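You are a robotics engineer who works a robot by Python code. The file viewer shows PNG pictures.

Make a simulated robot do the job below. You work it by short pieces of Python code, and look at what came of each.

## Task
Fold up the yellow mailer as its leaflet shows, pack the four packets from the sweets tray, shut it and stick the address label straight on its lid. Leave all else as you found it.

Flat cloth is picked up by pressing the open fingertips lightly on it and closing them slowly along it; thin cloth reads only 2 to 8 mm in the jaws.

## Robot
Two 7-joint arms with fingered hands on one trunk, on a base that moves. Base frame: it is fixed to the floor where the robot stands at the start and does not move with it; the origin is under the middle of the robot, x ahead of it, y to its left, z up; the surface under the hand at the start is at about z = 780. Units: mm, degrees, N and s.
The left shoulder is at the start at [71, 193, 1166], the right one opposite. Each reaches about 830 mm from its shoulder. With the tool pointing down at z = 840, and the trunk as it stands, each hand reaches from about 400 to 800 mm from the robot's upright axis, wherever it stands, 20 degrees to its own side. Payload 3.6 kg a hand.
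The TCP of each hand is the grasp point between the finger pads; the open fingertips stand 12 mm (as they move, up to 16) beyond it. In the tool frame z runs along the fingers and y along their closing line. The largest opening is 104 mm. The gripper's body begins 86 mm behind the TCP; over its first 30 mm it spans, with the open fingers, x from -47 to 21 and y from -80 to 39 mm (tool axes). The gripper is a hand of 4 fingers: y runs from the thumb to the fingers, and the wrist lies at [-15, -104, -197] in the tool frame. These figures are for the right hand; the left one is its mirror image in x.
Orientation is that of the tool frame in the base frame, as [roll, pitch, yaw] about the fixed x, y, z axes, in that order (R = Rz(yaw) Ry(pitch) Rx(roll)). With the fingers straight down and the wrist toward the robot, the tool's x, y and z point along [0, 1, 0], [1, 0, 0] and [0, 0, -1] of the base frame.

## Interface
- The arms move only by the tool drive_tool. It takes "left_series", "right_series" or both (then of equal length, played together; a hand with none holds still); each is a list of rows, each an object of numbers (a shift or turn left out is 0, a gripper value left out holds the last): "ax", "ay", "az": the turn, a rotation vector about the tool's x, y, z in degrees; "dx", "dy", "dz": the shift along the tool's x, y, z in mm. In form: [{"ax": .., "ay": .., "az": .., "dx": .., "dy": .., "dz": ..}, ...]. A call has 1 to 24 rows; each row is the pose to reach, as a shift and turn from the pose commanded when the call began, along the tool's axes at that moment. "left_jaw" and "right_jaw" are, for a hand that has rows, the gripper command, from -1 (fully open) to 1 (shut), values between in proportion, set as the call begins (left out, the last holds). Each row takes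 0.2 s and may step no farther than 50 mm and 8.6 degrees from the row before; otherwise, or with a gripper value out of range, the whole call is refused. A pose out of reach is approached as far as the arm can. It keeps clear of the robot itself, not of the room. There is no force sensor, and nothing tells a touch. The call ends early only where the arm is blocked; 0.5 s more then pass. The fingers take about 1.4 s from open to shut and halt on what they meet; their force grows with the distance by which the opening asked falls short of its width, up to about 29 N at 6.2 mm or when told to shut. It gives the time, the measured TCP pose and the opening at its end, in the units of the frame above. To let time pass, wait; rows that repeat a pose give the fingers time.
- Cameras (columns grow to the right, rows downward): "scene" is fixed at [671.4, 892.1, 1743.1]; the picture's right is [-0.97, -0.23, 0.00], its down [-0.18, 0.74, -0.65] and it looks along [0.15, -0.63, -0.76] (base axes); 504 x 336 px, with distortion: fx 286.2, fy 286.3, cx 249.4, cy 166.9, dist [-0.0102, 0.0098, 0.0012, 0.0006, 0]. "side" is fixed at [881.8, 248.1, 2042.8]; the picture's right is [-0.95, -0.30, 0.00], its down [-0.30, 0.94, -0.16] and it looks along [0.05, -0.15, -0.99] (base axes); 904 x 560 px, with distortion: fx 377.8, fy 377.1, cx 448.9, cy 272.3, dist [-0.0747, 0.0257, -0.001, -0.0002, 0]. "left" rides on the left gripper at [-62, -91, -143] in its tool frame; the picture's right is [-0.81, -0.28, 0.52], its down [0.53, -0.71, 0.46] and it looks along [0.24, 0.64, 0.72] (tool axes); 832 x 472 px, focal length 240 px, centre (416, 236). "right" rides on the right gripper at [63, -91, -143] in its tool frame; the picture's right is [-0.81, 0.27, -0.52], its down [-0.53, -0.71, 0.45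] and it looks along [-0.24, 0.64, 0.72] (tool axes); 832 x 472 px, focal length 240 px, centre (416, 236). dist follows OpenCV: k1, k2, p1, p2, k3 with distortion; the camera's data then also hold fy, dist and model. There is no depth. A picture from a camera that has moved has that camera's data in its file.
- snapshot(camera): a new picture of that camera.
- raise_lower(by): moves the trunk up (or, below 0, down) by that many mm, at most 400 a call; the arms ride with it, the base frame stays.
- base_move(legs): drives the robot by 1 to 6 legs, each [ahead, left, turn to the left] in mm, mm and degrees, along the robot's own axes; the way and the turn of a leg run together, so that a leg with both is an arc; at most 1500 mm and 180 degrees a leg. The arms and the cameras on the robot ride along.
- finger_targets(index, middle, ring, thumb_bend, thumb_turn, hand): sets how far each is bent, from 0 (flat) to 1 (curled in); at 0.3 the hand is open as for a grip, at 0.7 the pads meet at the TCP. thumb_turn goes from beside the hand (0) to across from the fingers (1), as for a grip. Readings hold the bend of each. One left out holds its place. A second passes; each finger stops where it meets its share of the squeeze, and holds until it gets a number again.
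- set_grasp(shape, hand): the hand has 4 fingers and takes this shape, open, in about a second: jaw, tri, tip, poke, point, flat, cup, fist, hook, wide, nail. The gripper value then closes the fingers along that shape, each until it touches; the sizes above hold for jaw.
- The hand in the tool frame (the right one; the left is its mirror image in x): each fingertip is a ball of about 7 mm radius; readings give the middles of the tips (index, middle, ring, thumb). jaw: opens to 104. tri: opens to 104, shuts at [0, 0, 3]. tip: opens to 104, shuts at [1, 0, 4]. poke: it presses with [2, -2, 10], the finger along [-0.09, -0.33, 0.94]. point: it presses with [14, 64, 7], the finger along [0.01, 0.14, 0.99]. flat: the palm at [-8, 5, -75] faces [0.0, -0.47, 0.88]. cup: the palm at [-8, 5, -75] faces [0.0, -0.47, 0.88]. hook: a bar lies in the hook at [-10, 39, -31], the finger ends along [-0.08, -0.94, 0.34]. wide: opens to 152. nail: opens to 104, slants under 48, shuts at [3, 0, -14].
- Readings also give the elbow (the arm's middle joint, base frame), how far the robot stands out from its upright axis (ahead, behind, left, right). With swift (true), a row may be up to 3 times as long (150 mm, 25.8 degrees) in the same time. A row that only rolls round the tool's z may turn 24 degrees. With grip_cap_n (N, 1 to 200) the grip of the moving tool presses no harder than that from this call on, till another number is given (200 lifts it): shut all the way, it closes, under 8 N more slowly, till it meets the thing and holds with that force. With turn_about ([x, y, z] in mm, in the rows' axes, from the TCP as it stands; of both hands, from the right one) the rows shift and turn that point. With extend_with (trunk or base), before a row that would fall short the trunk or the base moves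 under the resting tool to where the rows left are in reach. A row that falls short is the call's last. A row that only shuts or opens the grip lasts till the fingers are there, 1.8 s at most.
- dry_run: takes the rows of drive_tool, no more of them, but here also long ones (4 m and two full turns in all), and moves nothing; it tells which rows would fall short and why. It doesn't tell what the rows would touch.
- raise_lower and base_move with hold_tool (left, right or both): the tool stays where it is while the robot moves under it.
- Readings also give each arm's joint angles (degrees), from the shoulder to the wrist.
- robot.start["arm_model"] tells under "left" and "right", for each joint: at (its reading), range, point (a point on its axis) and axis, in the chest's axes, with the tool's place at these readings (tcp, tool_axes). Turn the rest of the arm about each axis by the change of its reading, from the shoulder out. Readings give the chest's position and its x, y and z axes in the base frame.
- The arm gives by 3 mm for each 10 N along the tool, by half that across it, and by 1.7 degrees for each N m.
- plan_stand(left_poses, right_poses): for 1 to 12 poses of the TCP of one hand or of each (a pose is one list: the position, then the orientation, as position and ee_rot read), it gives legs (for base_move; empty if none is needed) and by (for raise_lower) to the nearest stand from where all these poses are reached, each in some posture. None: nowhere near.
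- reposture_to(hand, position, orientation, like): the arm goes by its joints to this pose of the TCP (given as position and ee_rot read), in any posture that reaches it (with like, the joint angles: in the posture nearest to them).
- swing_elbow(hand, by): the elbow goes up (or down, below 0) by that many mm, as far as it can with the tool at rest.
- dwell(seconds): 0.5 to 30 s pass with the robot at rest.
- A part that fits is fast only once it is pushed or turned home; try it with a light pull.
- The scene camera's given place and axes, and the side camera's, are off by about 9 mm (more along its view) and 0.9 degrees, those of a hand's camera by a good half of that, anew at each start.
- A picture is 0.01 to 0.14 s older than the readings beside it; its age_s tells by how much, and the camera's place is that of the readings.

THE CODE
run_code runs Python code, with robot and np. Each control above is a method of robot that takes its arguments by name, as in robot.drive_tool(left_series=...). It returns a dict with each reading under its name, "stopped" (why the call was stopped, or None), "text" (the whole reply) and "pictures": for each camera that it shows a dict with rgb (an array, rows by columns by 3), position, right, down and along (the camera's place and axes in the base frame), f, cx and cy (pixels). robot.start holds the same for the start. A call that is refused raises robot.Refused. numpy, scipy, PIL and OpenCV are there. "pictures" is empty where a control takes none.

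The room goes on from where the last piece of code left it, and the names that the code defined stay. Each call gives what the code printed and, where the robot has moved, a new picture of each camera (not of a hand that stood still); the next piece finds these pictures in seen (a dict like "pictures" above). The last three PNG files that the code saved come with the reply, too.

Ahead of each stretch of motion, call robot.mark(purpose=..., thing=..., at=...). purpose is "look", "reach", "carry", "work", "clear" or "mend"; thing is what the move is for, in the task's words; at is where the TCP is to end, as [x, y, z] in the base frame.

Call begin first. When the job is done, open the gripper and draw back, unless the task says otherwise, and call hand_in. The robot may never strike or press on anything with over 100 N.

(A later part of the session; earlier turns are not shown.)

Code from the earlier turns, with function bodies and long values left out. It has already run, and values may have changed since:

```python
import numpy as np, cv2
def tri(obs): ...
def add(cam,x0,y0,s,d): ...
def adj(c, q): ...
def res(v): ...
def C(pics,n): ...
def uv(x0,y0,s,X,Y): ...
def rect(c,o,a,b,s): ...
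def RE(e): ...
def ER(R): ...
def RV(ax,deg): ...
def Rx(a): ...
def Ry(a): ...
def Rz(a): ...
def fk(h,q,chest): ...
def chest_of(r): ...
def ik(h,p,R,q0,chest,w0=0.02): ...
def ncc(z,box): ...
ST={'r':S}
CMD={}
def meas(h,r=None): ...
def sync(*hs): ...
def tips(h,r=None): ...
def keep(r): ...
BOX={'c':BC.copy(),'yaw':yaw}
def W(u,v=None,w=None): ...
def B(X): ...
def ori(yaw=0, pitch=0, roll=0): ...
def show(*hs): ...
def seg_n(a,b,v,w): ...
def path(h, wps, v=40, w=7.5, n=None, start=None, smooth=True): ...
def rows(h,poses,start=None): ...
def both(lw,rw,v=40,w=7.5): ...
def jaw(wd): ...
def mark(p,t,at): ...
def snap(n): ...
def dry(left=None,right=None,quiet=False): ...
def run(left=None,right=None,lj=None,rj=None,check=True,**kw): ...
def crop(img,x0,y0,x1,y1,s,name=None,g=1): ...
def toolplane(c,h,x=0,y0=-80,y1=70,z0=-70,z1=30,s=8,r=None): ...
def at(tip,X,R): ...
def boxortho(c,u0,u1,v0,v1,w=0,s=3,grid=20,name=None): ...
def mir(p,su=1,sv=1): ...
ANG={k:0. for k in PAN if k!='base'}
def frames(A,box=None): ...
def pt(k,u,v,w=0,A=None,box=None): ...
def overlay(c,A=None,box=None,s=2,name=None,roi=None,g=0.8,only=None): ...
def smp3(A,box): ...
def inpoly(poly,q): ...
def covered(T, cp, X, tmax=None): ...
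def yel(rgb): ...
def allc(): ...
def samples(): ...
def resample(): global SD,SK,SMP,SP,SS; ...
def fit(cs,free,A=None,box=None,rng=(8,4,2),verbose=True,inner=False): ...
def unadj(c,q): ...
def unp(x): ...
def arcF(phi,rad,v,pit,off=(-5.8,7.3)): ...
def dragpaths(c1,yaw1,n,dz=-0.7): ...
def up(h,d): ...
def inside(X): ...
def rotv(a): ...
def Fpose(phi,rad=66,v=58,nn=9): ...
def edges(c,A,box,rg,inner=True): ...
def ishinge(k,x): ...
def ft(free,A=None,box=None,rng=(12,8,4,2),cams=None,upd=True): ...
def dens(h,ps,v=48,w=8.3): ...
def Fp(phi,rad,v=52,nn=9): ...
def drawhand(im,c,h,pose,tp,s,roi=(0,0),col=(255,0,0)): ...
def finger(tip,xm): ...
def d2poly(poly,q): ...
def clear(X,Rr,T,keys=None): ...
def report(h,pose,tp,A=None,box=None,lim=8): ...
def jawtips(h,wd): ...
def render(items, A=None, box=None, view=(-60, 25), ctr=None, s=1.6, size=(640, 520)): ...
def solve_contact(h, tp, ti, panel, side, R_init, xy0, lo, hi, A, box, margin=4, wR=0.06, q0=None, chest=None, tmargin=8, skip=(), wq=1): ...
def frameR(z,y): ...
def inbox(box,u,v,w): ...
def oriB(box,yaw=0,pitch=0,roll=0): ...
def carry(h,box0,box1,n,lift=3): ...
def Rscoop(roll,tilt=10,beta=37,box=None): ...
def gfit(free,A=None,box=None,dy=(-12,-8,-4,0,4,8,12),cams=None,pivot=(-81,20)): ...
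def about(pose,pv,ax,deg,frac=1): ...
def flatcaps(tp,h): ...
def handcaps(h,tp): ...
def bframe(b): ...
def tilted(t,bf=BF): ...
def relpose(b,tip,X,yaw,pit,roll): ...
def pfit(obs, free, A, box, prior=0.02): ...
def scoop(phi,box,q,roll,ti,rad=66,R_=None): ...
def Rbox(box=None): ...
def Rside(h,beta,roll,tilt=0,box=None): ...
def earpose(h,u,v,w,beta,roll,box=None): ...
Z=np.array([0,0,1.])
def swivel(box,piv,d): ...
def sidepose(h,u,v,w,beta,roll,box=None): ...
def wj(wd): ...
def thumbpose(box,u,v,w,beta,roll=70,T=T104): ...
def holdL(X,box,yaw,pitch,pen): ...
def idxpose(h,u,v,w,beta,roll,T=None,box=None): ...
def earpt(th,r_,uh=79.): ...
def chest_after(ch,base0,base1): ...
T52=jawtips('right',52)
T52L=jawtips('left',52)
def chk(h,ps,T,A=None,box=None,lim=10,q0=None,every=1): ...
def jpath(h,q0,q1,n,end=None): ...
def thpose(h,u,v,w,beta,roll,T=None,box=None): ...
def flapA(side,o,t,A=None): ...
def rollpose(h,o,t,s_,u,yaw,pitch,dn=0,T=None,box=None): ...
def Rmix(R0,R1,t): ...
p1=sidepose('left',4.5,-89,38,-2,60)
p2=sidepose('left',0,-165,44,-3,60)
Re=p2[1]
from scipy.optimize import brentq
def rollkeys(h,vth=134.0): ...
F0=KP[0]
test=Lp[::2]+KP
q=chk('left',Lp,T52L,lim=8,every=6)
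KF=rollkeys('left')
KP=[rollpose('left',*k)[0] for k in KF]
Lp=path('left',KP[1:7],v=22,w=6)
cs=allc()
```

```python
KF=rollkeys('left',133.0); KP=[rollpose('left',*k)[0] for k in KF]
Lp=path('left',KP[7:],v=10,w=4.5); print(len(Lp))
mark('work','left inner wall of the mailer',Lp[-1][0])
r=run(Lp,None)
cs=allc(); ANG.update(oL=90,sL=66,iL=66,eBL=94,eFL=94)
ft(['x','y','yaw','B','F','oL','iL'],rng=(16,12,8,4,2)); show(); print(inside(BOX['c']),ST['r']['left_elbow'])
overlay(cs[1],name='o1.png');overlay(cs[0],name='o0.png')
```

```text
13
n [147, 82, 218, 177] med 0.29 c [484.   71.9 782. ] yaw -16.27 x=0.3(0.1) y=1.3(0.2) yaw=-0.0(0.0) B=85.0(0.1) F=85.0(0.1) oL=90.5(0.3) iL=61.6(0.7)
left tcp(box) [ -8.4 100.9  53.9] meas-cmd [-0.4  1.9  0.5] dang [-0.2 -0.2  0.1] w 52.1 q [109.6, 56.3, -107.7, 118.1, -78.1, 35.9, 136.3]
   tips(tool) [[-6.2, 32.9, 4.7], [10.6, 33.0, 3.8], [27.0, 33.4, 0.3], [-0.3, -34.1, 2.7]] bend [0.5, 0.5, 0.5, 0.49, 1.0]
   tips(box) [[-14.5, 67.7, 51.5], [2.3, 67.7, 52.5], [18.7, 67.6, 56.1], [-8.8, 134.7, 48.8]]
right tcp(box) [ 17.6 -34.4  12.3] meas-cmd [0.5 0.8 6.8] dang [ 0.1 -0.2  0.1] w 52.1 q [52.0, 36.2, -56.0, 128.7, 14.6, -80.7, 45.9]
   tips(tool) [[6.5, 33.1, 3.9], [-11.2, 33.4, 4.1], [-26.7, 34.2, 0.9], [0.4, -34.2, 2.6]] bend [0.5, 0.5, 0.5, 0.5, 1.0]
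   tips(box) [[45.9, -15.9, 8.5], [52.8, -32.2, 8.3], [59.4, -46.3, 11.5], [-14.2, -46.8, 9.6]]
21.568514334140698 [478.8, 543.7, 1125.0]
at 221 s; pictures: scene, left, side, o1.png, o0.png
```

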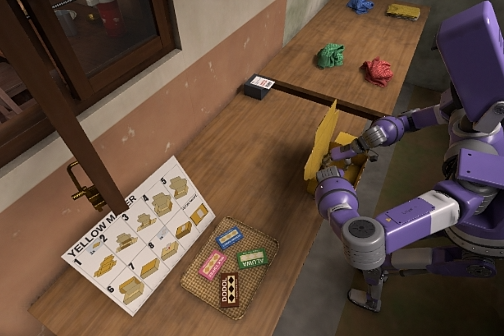

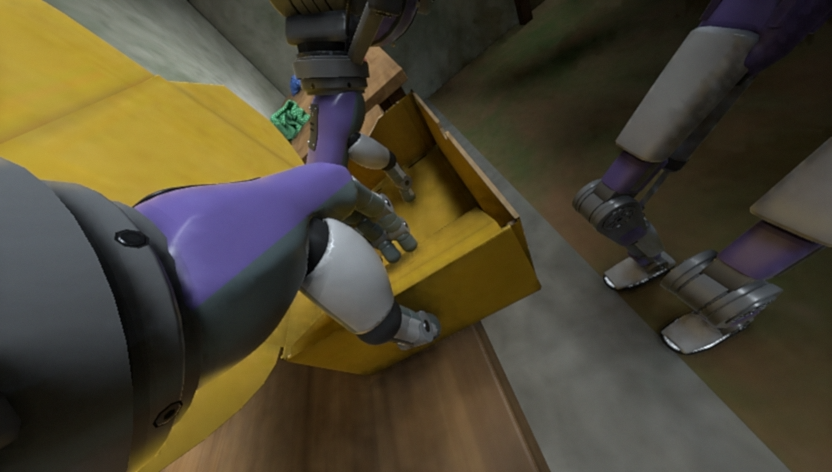

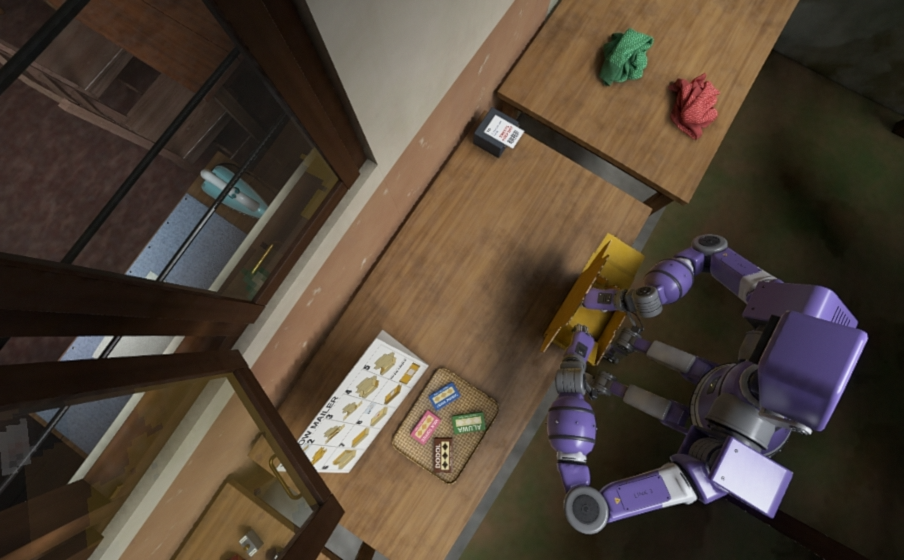

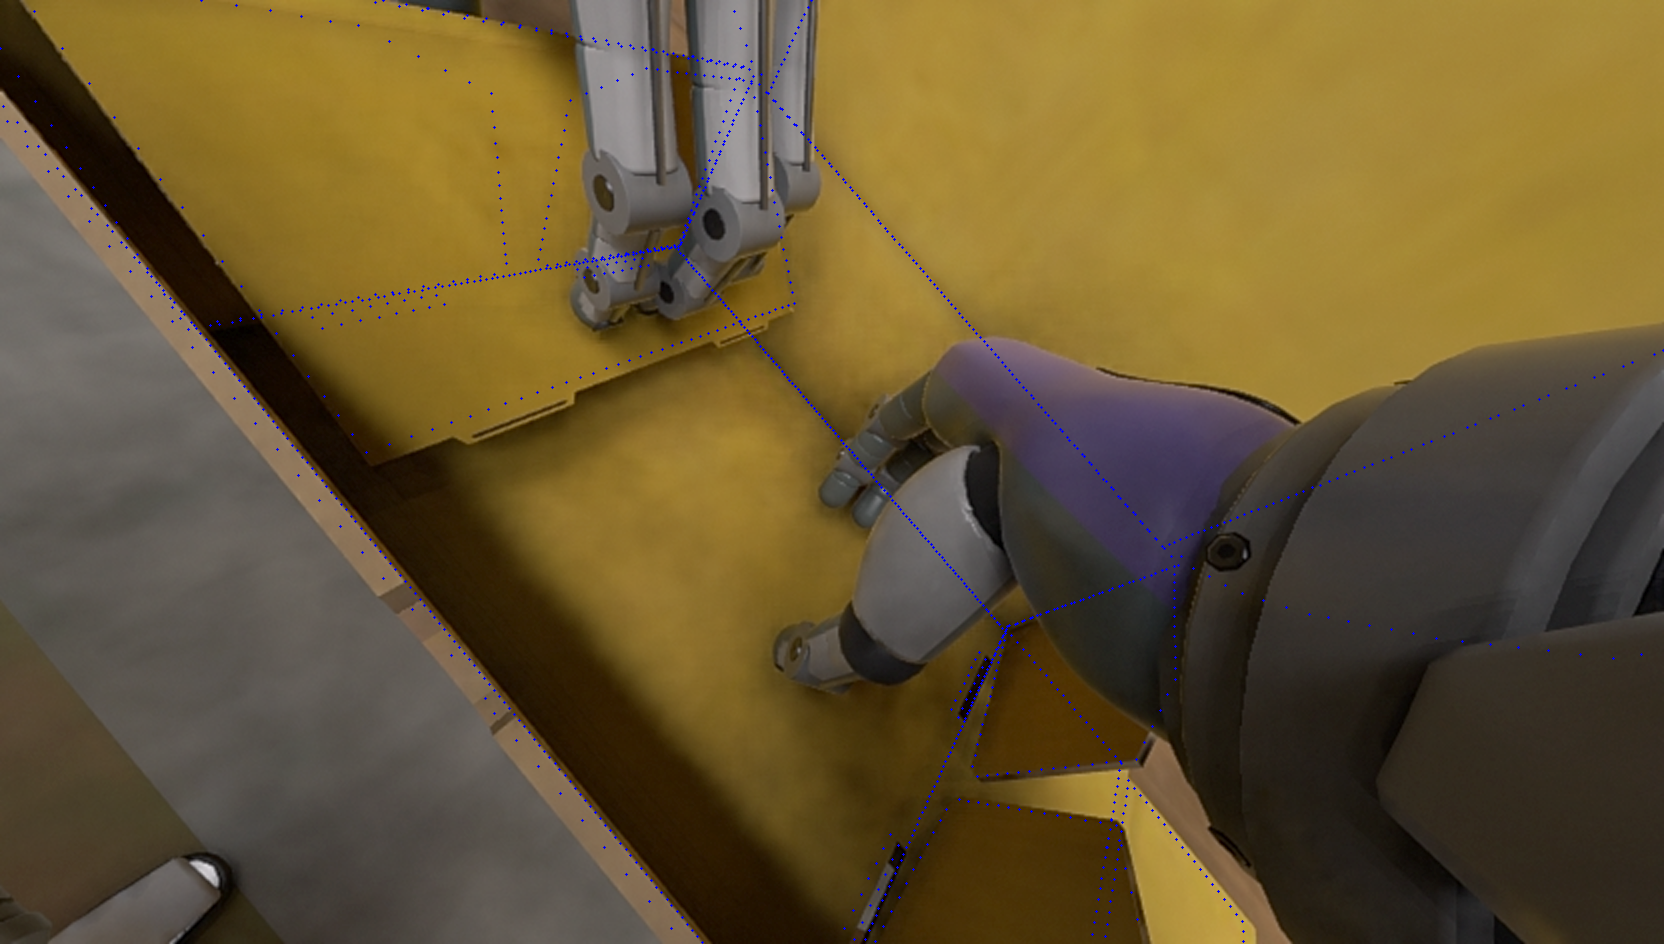

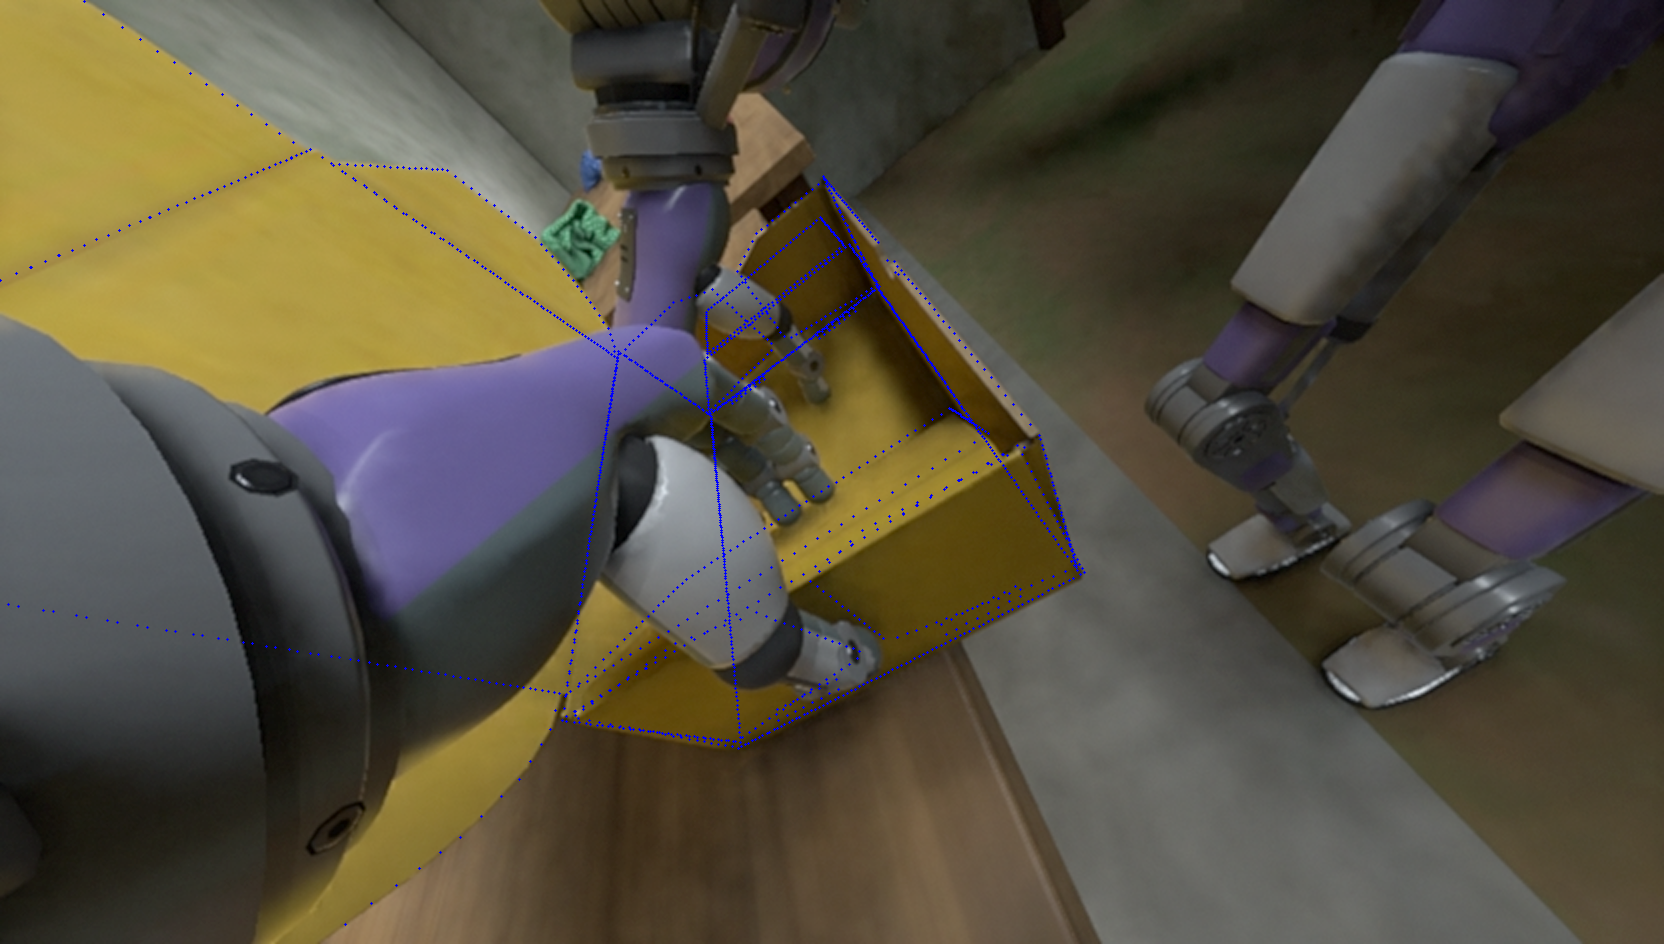

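```python
Rf=oriB(BOX,-90,1,0)
Lp=path('left',[(W(-8,104,46),oriB(BOX,-90,3,0)),(W(-8,120.5,40),Rf)],n=8)
Lp+=[Lp[-1]]*3
mark('work','left inner wall of the mailer',Lp[-1][0])
r=run(Lp,None,1.0); show()
cs=allc(); ANG.update(oL=90,sL=85,iL=85)
ft(['x','y','yaw','B','F','oL','iL'],rng=(16,12,8,4,2)); show()
overlay(cs[1],name='o1.png');overlay(cs[0],name='o0.png')
```

```text
left tcp(box) [ -8.9 119.3  40.9] meas-cmd [-0.9 -1.2  0.9] dang [-0.4  0.1  0.1] w 23.8 q [109.0, 57.5, -108.5, 117.0, -79.0, 37.6, 134.6]
   tips(tool) [[-6.2, 19.2, 4.2], [11.2, 18.6, 3.2], [27.1, 18.5, 0.3], [0.2, -13.0, 0.8]] bend [0.61, 0.61, 0.61, 0.62, 1.0]
   tips(box) [[-15.0, 100.0, 37.2], [2.3, 100.6, 38.2], [18.2, 100.8, 41.1], [-8.7, 132.2, 39.8]]
right tcp(box) [ 17.4 -34.   12.5] meas-cmd [0.3 1.1 7. ] dang [ 0.1 -0.5  0.1] w 51.8 q [51.9, 36.2, -56.0, 128.8, 14.4, -80.6, 45.9]
   tips(tool) [[6.5, 33.1, 3.9], [-11.2, 33.4, 4.1], [-28.2, 32.0, -0.3], [0.4, -34.2, 2.6]] bend [0.5, 0.5, 0.51, 0.5, 1.0]
   tips(box) [[45.7, -15.5, 8.9], [52.6, -31.8, 8.7], [57.7, -48.1, 13.0], [-14.4, -46.5, 9.6]]
n [131, 22, 218, 141] med 0.3 c [484.   72.9 782. ] yaw -16.03 x=-0.0(0.2) y=1.0(0.2) yaw=0.2(0.1) B=85.6(0.1) F=87.1(0.2) oL=89.3(0.5) iL=85.0(33.3)
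left tcp(box) [ -8.1 118.4  40.9] meas-cmd [-0.9 -1.2  0.9] dang [-0.4  0.1  0.1] w 23.8 q [109.0, 57.5, -108.5, 117.0, -79.0, 37.6, 134.6]
   tips(tool) [[-6.2, 19.2, 4.2], [11.2, 18.6, 3.2], [27.1, 18.5, 0.3], [0.2, -13.0, 0.8]] bend [0.61, 0.61, 0.61, 0.62, 1.0]
   tips(box) [[-14.3, 99.1, 37.2], [3.1, 99.7, 38.2], [19.0, 99.8, 41.1], [-7.8, 131.3, 39.8]]
right tcp(box) [ 17.6 -35.   12.5] meas-cmd [0.3 1.1 7. ] dang [ 0.1 -0.5  0.1] w 51.8 q [51.9, 36.2, -56.0, 128.8, 14.4, -80.6, 45.9]
   tips(tool) [[6.5, 33.1, 3.9], [-11.2, 33.4, 4.1], [-28.2, 32.0, -0.3], [0.4, -34.2, 2.6]] bend [0.5, 0.5, 0.51, 0.5, 1.0]
   tips(box) [[45.9, -16.7, 8.9], [52.8, -33.0, 8.7], [57.8, -49.3, 13.0], [-14.3, -47.3, 9.6]]
at 224 s; pictures: scene, left, side, o1.png, o0.png
```

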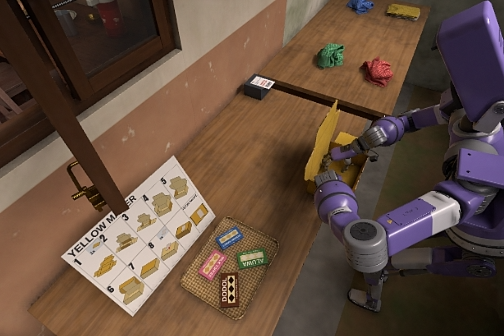

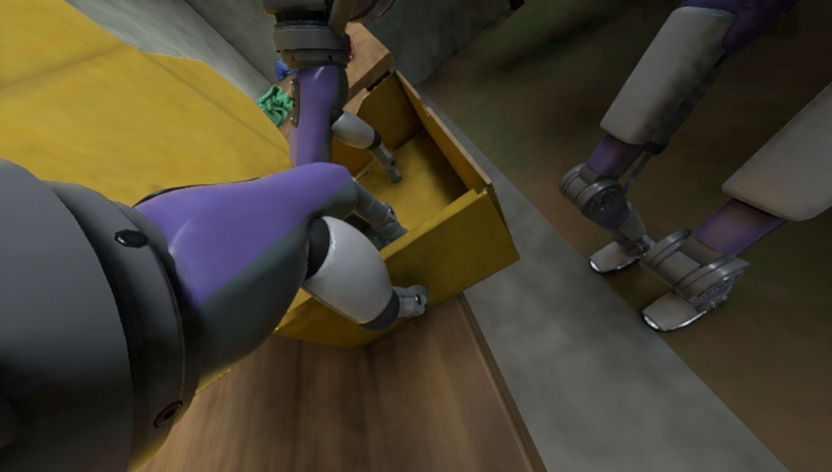

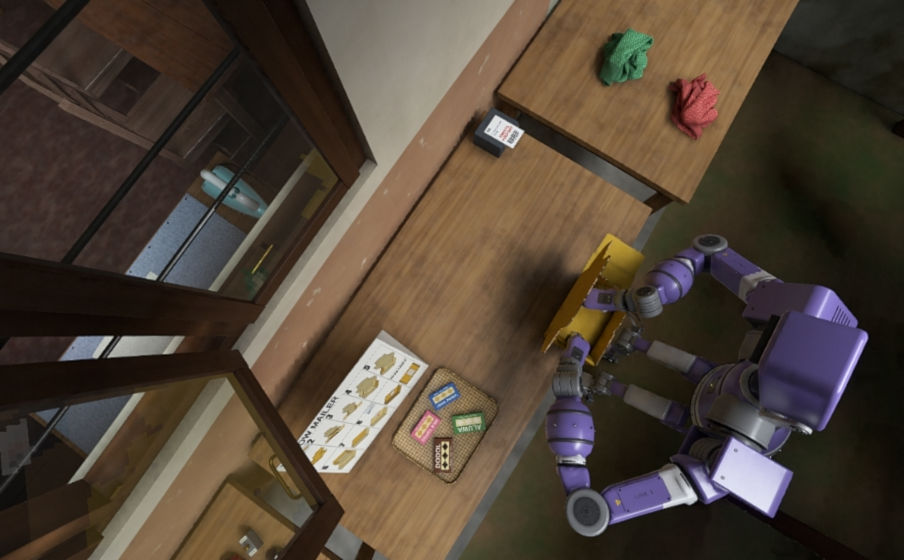

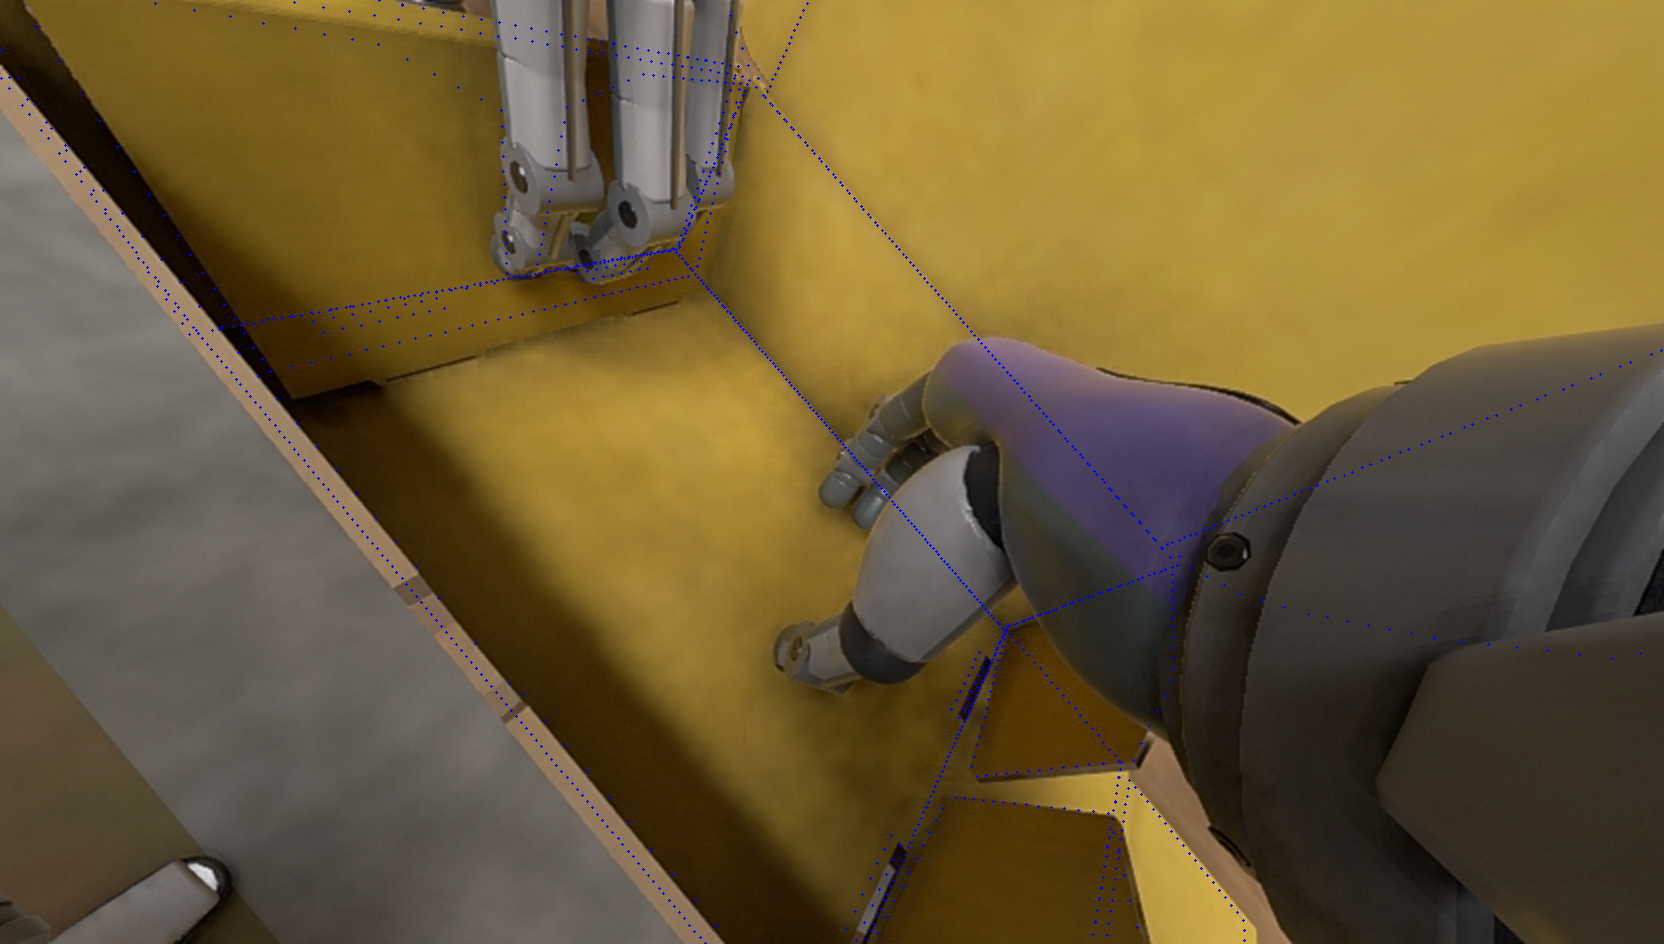

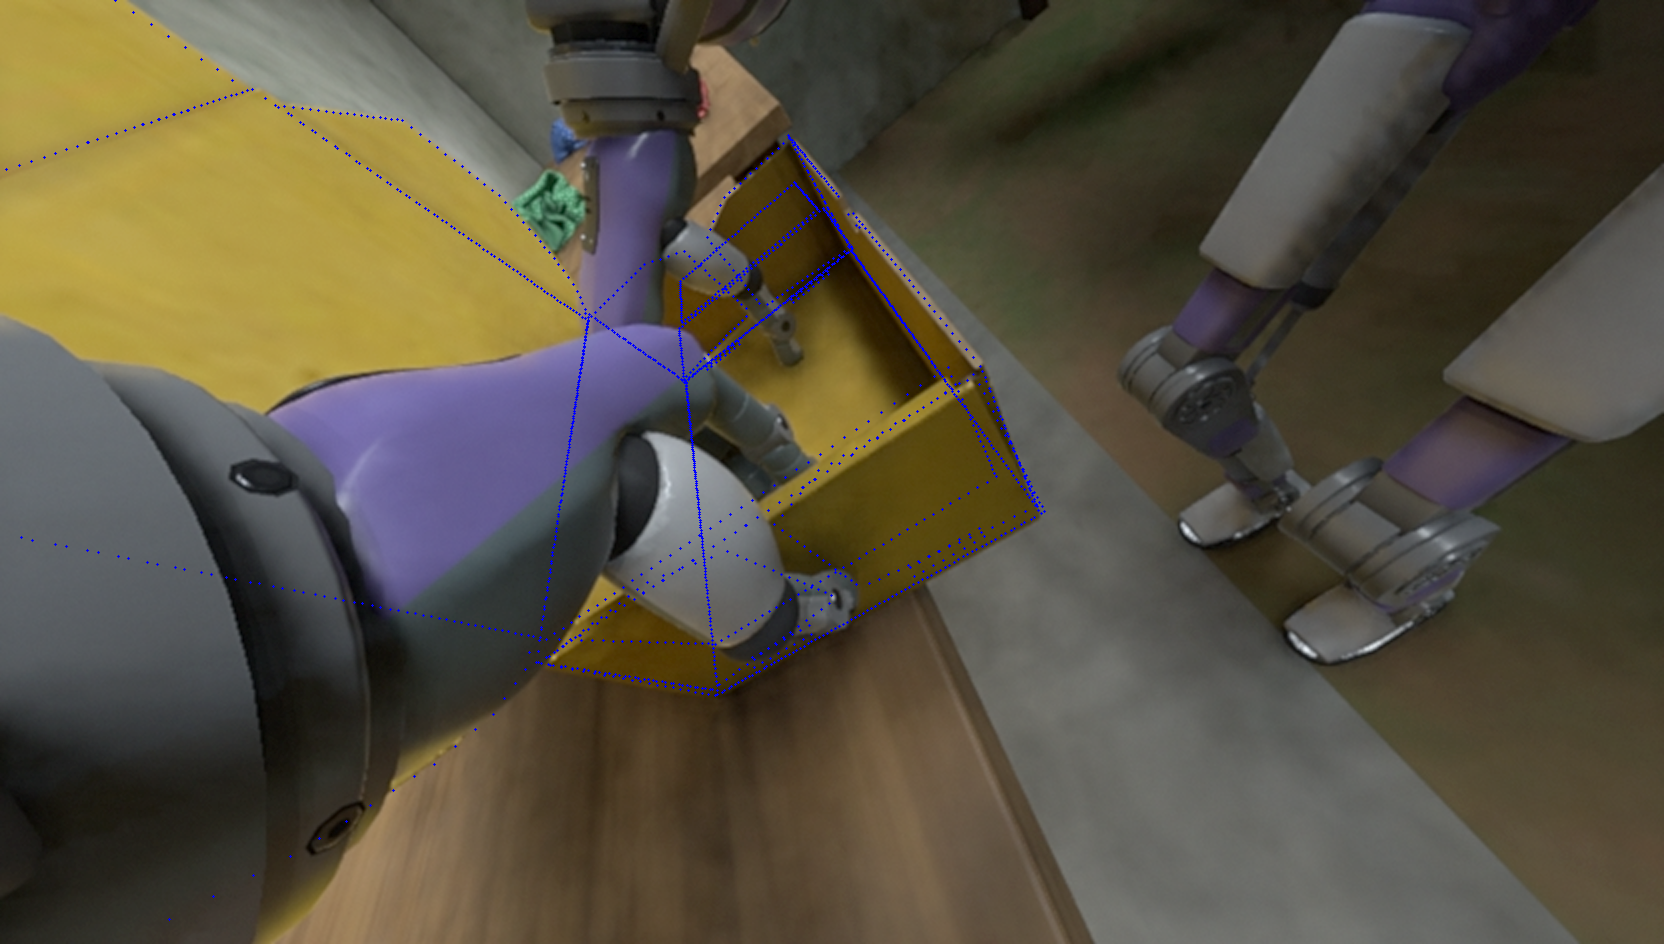

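```python
r=keep(robot.dwell(seconds=1.5)); show()
cs=allc()
crop(cs[1]['rgb'],80,0,440,240,4,'c1.png',0.8)
```

```text
left tcp(box) [ -7.8 123.3  38.8] meas-cmd [-0.6  3.7 -1.2] dang [-0.1  0.1  0.1] w 13.9 q [109.1, 57.8, -108.6, 117.0, -79.1, 37.9, 134.6]
   tips(tool) [[-4.5, 9.5, 1.0], [10.8, 11.1, 2.4], [27.2, 13.2, -2.4], [-0.8, -8.2, 1.0]] bend [0.7, 0.69, 0.67, 0.66, 1.0]
   tips(box) [[-12.3, 113.8, 38.0], [2.9, 112.2, 36.6], [19.3, 110.1, 41.4], [-8.6, 131.5, 37.6]]
right tcp(box) [ 18.  -35.3  12.5] meas-cmd [0.7 0.8 7. ] dang [-0.1 -0.2 -0.1] w 52.6 q [52.0, 36.2, -55.9, 128.7, 14.7, -80.9, 46.0]
   tips(tool) [[6.5, 33.1, 3.9], [-11.2, 33.4, 4.1], [-27.5, 33.2, 0.5], [0.4, -34.2, 2.6]] bend [0.51, 0.5, 0.5, 0.51, 1.0]
   tips(box) [[46.4, -17.1, 8.7], [53.2, -33.4, 8.5], [59.0, -48.6, 12.2], [-13.9, -47.5, 9.8]]
at 226 s; pictures: scene, left, side, c1.png
```

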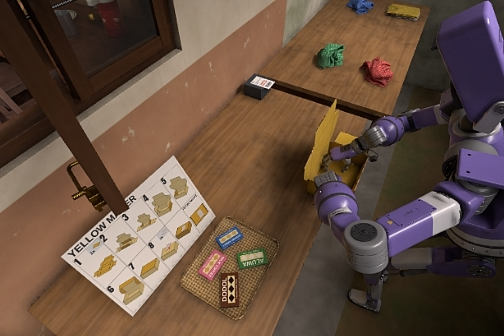

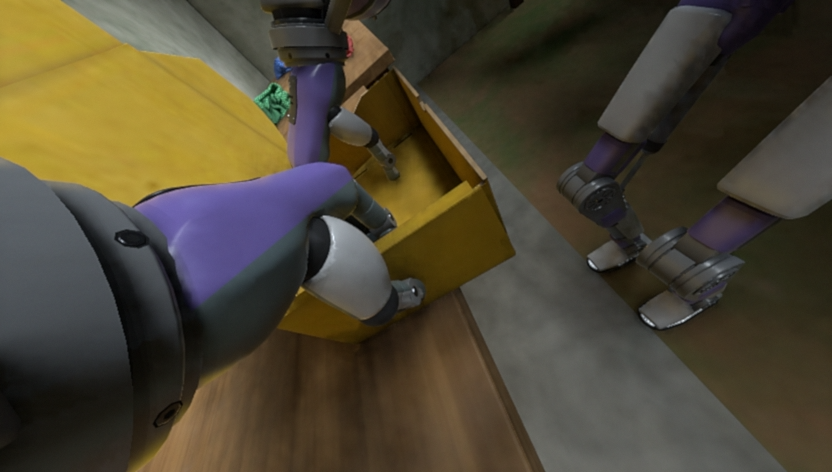

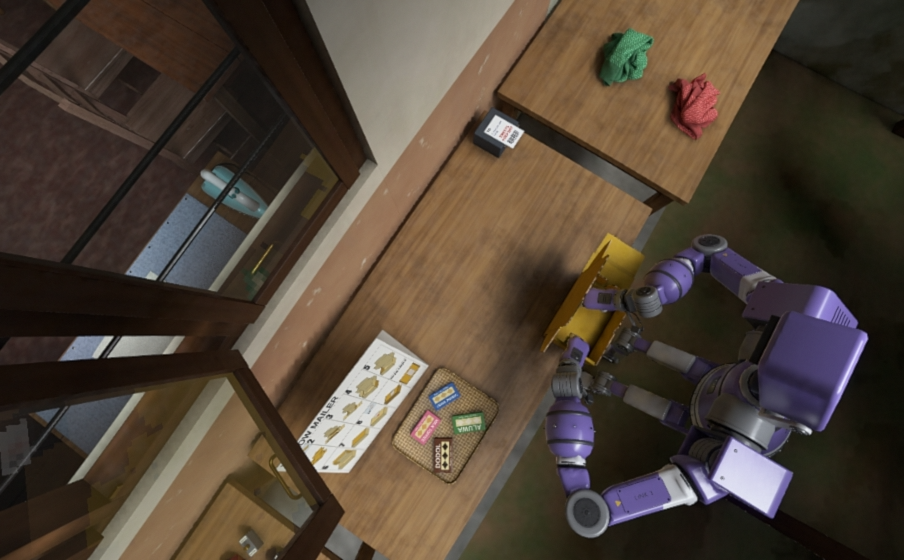

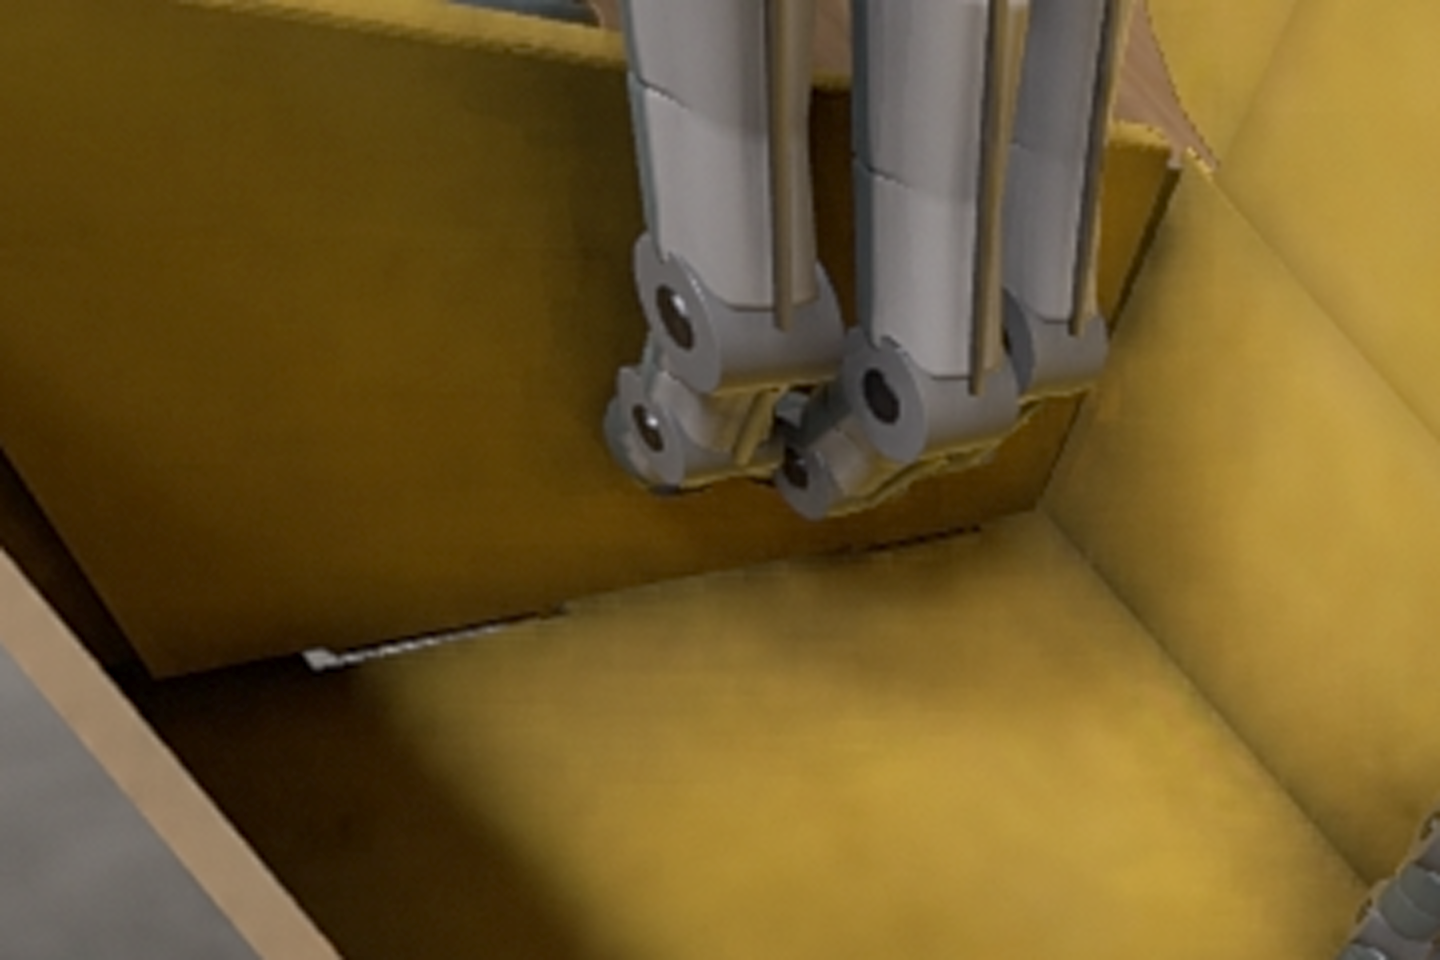

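```python
pl,Rl=CMD['left']
Lp=path('left',[(W(-8,122,41),Rl)],n=2); Lp+=[Lp[-1]]*2
pr,Rr=CMD['right']
Rp=[(pr+6*Z,Rr),(pr+16*Z+Rbox()@np.array([-1,0,0.]),Rr)]
Rp+=path('right',[(W(10,-44,62),oriB(BOX,24,0,6))],n=2,start=Rp[-1])
mark('clear','left side wall of the mailer',Lp[-1][0])
r=run(Lp,Rp,jaw(52),None); show()
cs=allc(); ANG.update(oL=90,sL=90,iL=90)
ft(['x','y','yaw','B','F','oL'],rng=(12,8,4,2)); show()
crop(cs[1]['rgb'],80,0,440,240,4,'c1.png',0.8)
```

```text
left tcp(box) [-10.2 122.9  39.1] meas-cmd [-2.2  0.9 -1.9] dang [-0.1  0.1  0.1] w 51.8 q [109.2, 58.2, -108.6, 117.5, -79.2, 38.0, 134.7]
   tips(tool) [[-5.4, 33.4, 3.6], [10.4, 32.7, 2.6], [27.9, 33.9, 1.9], [0.5, -34.0, 2.3]] bend [0.5, 0.5, 0.5, 0.5, 1.0]
   tips(box) [[-15.7, 89.4, 36.2], [0.1, 90.1, 37.1], [17.6, 88.8, 37.8], [-9.6, 156.8, 36.1]]
right tcp(box) [ 10.4 -45.3  60.9] meas-cmd [ 0.4 -1.3 -1.1] dang [-0.3  0.2 -0.3] w 52.8 q [54.8, 41.3, -50.0, 135.3, 28.0, -81.5, 46.0]
   tips(tool) [[6.5, 33.1, 3.9], [-11.2, 33.4, 4.1], [-27.6, 34.1, 0.3], [0.4, -34.2, 2.6]] bend [0.5, 0.5, 0.5, 0.51, 1.0]
   tips(box) [[37.9, -25.7, 57.5], [45.2, -41.7, 55.6], [52.6, -56.7, 57.7], [-21.2, -58.5, 58.5]]
n [134, 93, 221, 146] med 0.29 c [483.8  72.1 782. ] yaw -16.31 x=-0.1(0.1) y=-0.8(0.2) yaw=-0.3(0.1) B=84.7(0.1) F=86.8(0.1) oL=89.1(0.3)
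left tcp(box) [-10.9 123.6  39.1] meas-cmd [-2.2  0.8 -1.9] dang [-0.1  0.1  0.1] w 51.8 q [109.2, 58.2, -108.6, 117.5, -79.2, 38.0, 134.7]
   tips(tool) [[-5.4, 33.4, 3.6], [10.4, 32.7, 2.6], [27.9, 33.9, 1.9], [0.5, -34.0, 2.3]] bend [0.5, 0.5, 0.5, 0.5, 1.0]
   tips(box) [[-16.2, 90.1, 36.2], [-0.4, 90.9, 37.1], [17.1, 89.7, 37.8], [-10.5, 157.6, 36.1]]
right tcp(box) [ 10.5 -44.5  60.9] meas-cmd [ 0.4 -1.3 -1.1] dang [-0.3  0.2 -0.3] w 52.8 q [54.8, 41.3, -50.0, 135.3, 28.0, -81.5, 46.0]
   tips(tool) [[6.5, 33.1, 3.9], [-11.2, 33.4, 4.1], [-27.6, 34.1, 0.3], [0.4, -34.2, 2.6]] bend [0.5, 0.5, 0.5, 0.51, 1.0]
   tips(box) [[37.9, -24.7, 57.5], [45.3, -40.7, 55.6], [52.8, -55.6, 57.7], [-21.1, -57.8, 58.5]]
at 228 s; pictures: scene, right, left, side, c1.png
```

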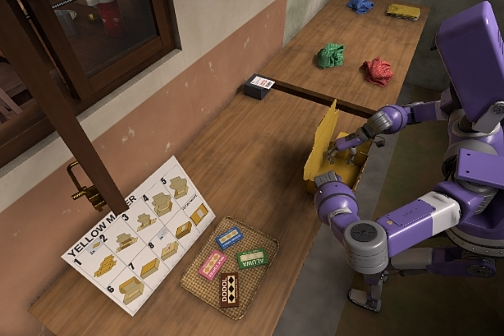

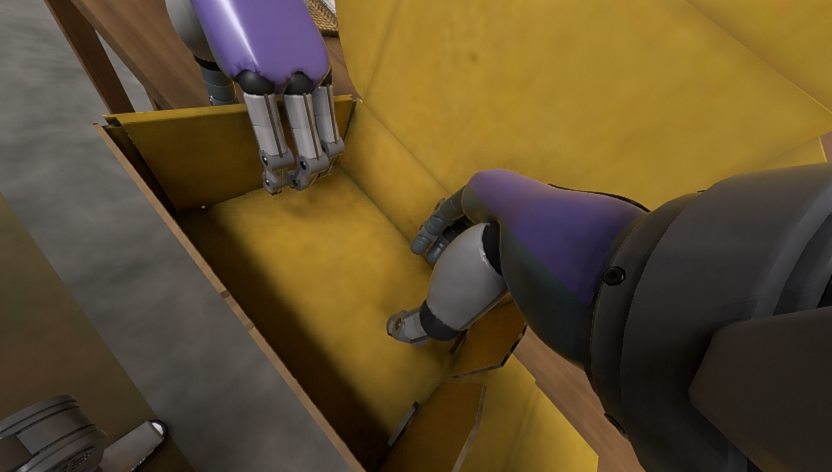

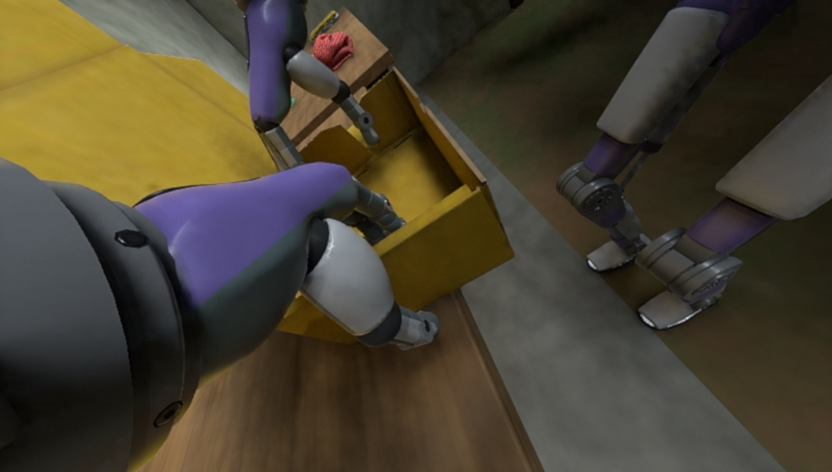

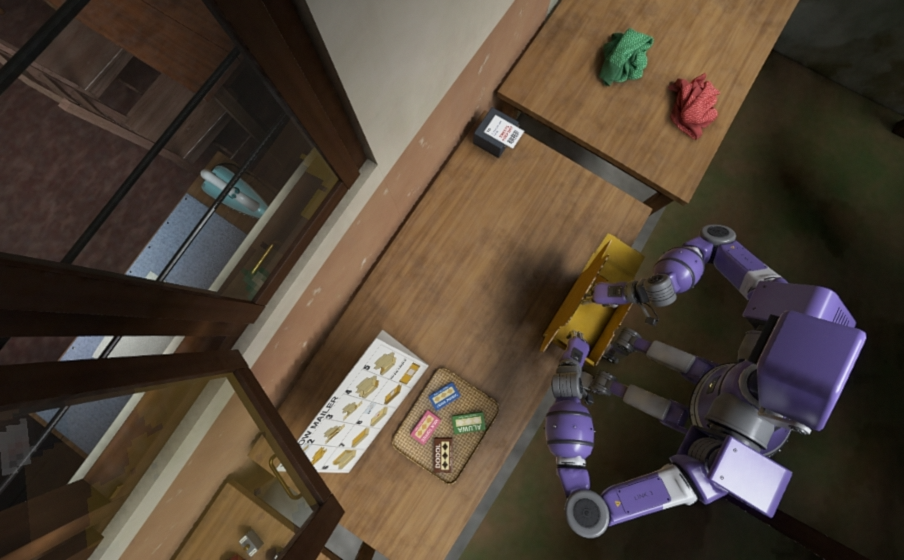

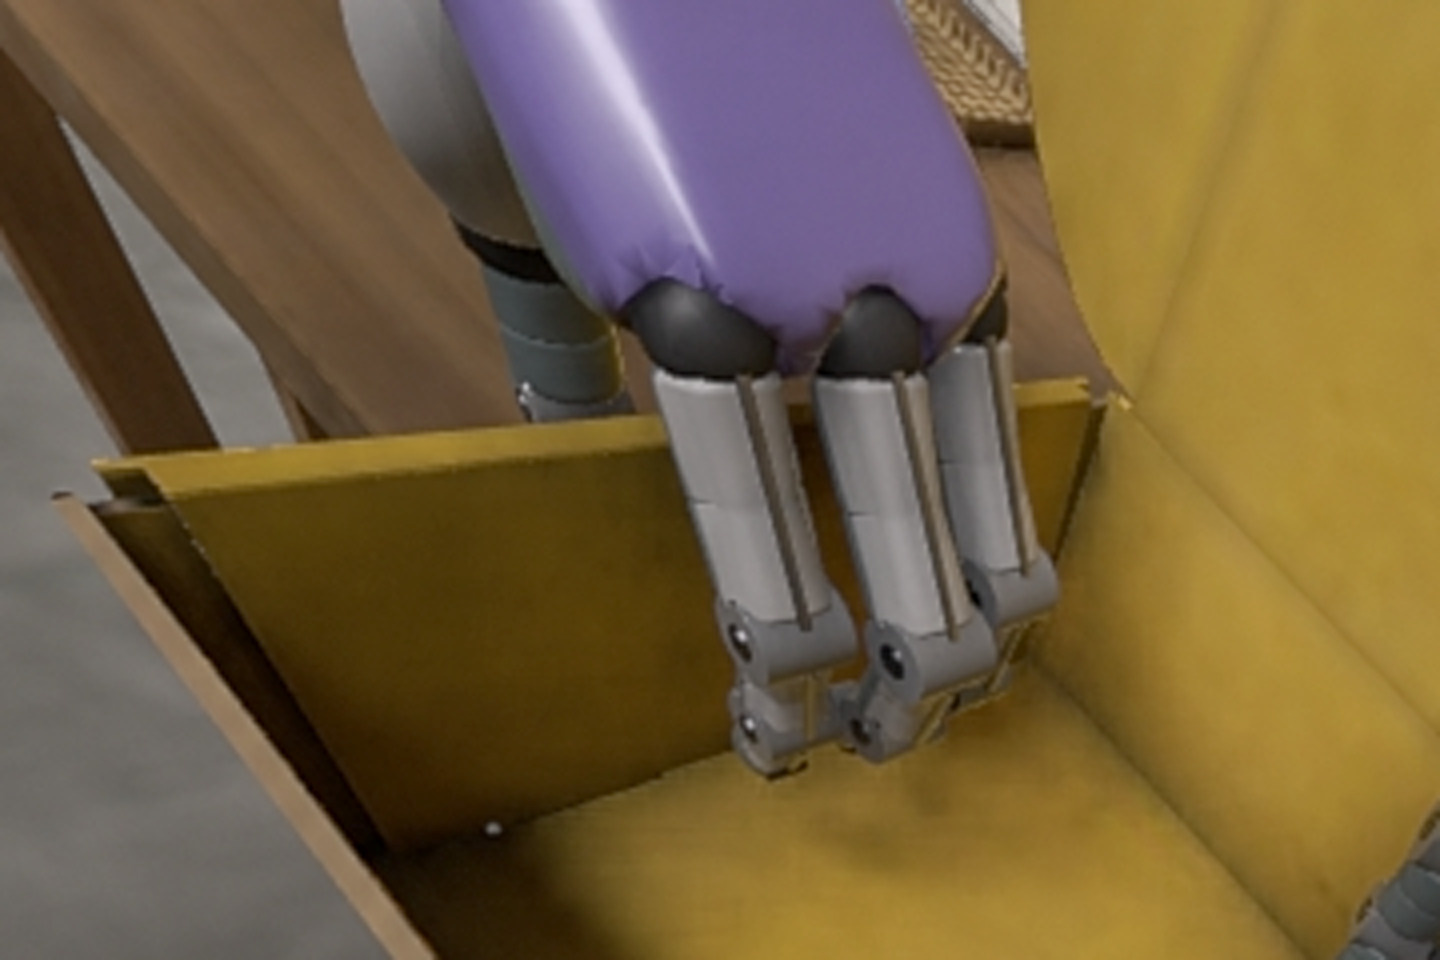

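```python
ANG.update(eBR=85,eFR=87.6,eBL=90,eFL=90)
KF=rollkeys('right',133.0); KP=[rollpose('right',*k)[0] for k in KF]
F0=KP[0]
Ra=oriB(BOX,32,4,16)
rw=[(W(4,-76,114),Ra),(W(-14,-170,116),Rmix(Ra,F0[1],0.28)),(W(-78,-262,66),Rmix(Ra,F0[1],0.6)),(W(-122,-318,0),Rmix(Ra,F0[1],0.9)),(W(-114,-314,-66),F0[1]),F0]
Rp=path('right',rw,v=36,w=7.8); print(len(Rp))
q=chk('right',Rp,T52,lim=14)
lw=[(W(-8,122,108),oriB(BOX,-84,0,0)),(W(4,60,110),oriB(BOX,-58,0,0)),(W(12,38,60),oriB(BOX,-38,0,0)),(W(14,36,20),oriB(BOX,-30,0,0))]
Lp=path('left',lw,n=len(Rp)-3); Lp+=path('left',[(W(14,36,5.5),oriB(BOX,-30,0,0))],n=3,start=Lp[-1])
chk('left',Lp,T52L,lim=14)
dry(Lp,Rp)
dry(None,Rp[::2]+KP)
```

```text
15
0 [8.0, -53.0, 77.0] [54, 46, -46, 137, 35, -77, 44]  
1 [5.0, -72.0, 107.0] [53, 54, -39, 138, 49, -67, 39]  
2 [-1.0, -103.0, 115.0] [45, 67, -34, 140, 53, -50, 36]  
3 [-8.0, -138.0, 115.0] [37, 83, -34, 140, 50, -27, 38]  
4 [-16.0, -172.0, 115.0] [55, 95, -62, 138, 24, -6, 59]  
5 [-34.0, -199.0, 100.0] [76, 99, -91, 135, 56, 9, 18]  
6 [-53.0, -226.0, 86.0] [71, 101, -96, 129, 48, 25, 18]  
7 [-71.0, -253.0, 71.0] [68, 101, -101, 122, 44, 40, 16]  
8 [-88.0, -275.0, 50.0] [65, 96, -106, 112, 44, 55, 11]  
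9 [-105.0, -296.0, 26.0] [61, 89, -110, 100, 44, 71, 7]  
10 [-121.0, -316.0, 2.0] [56, 81, -112, 86, 46, 86, 3]  
11 [-118.0, -316.0, -33.0] [52, 72, -112, 74, 49, 94, 3]  
12 [-113.0, -313.0, -66.0] [48, 62, -110, 59, 51, 101, 4]  
13 [-87.0, -288.0, -70.0] [51, 61, -110, 62, 51, 96, 4]  f1-iR:9 f2-iR:9
14 [-74.0, -276.0, -73.0] [52, 60, -109, 63, 51, 93, 4]  f0-iR:11 f1-iR:8 f2-iR:5
0 [-9.0, 123.0, 57.0] [112, 59, -108, 120, -81, 39, 139]  
1 [-8.0, 122.0, 89.0] [116, 61, -107, 123, -82, 41, 146]  
2 [-7.0, 116.0, 108.0] [118, 61, -106, 126, -85, 42, 156]  
3 [-4.0, 101.0, 109.0] [118, 59, -106, 128, -95, 40, 171]  th-oL:13 th-sL:13
4 [-1.0, 87.0, 109.0] [60, 44, -38, 130, -113, 79, 171]  th-oL:14 th-sL:12 th-iL:12
5 [2.0, 73.0, 110.0] [51, 28, -26, 131, -125, 94, 171]  
6 [4.0, 59.0, 108.0] [47, 18, -23, 132, -136, 101, 171]  
7 [7.0, 52.0, 93.0] [43, 13, -22, 132, -146, 102, 171]  
8 [9.0, 46.0, 78.0] [38, 9, -22, 132, -155, 101, 171]  
9 [12.0, 39.0, 63.0] [35, 4, -22, 131, -163, 98, 171] ERR 0.5 f2-lid:13
10 [13.0, 37.0, 35.0] [30, 4, -20, 128, -163, 92, 171] ERR 4.6 f2-B:9 f2-lid:14
11 [14.0, 36.0, 20.0] [28, 4, -19, 126, -163, 88, 171] ERR 6.4 f0-base:7 f1-base:7 f2-base:12 th-base:8 f2-B:6 f0-table:10 f1-table:10 th-table:10
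12 [14.0, 36.0, 16.0] [28, 5, -19, 126, -163, 87, 171] ERR 6.4 f0-base:4 f1-base:4 f2-base:8 th-base:4 f2-B:6 f0-table:7 f1-table:7 f2-table:11 th-table:7
13 [14.0, 36.0, 9.0] [27, 5, -19, 125, -163, 85, 171] ERR 6.2 f0-base:-3 f1-base:-3 f2-base:1 th-base:-3 f2-B:5 f0-table:-1 f1-table:-1 f2-table:3 th-table:-0
14 [14.0, 36.0, 6.0] [27, 5, -19, 124, -163, 85, 171] ERR 6.2 f0-base:-7 f1-base:-7 f2-base:-3 th-base:-7 f2-B:5 f0-table:-4 f1-table:-4 f2-table:-0 th-table:-4
left hand would fall short: row 11, 12, 13, 14, 15 (row 11: joint 5, 7 at its end (1 is at the shoulder); short by 19.0 mm and 5.0 degrees; another posture of the arm reaches the last pose; with extend_with the robot looks for a place from which the rows are in reach)
left fingertips at the last pose, as now bent (base frame): [[526.0, 76.0, 783.0], [538.0, 88.0, 784.0], [551.0, 99.0, 786.0], [484.0, 129.0, 784.0]]
right fingertips at the last pose, as now bent (base frame): [[348.0, -158.0, 737.0], [357.0, -173.0, 737.0], [364.0, -188.0, 740.0], [324.0, -181.0, 678.0]]
every row is in reach
right fingertips at the last pose, as now bent (base frame): [[451.0, 10.0, 834.0], [467.0, 6.0, 834.0], [483.0, 2.0, 838.0], [438.0, -56.0, 830.0]]
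at 228 s; pictures: scene, side
```

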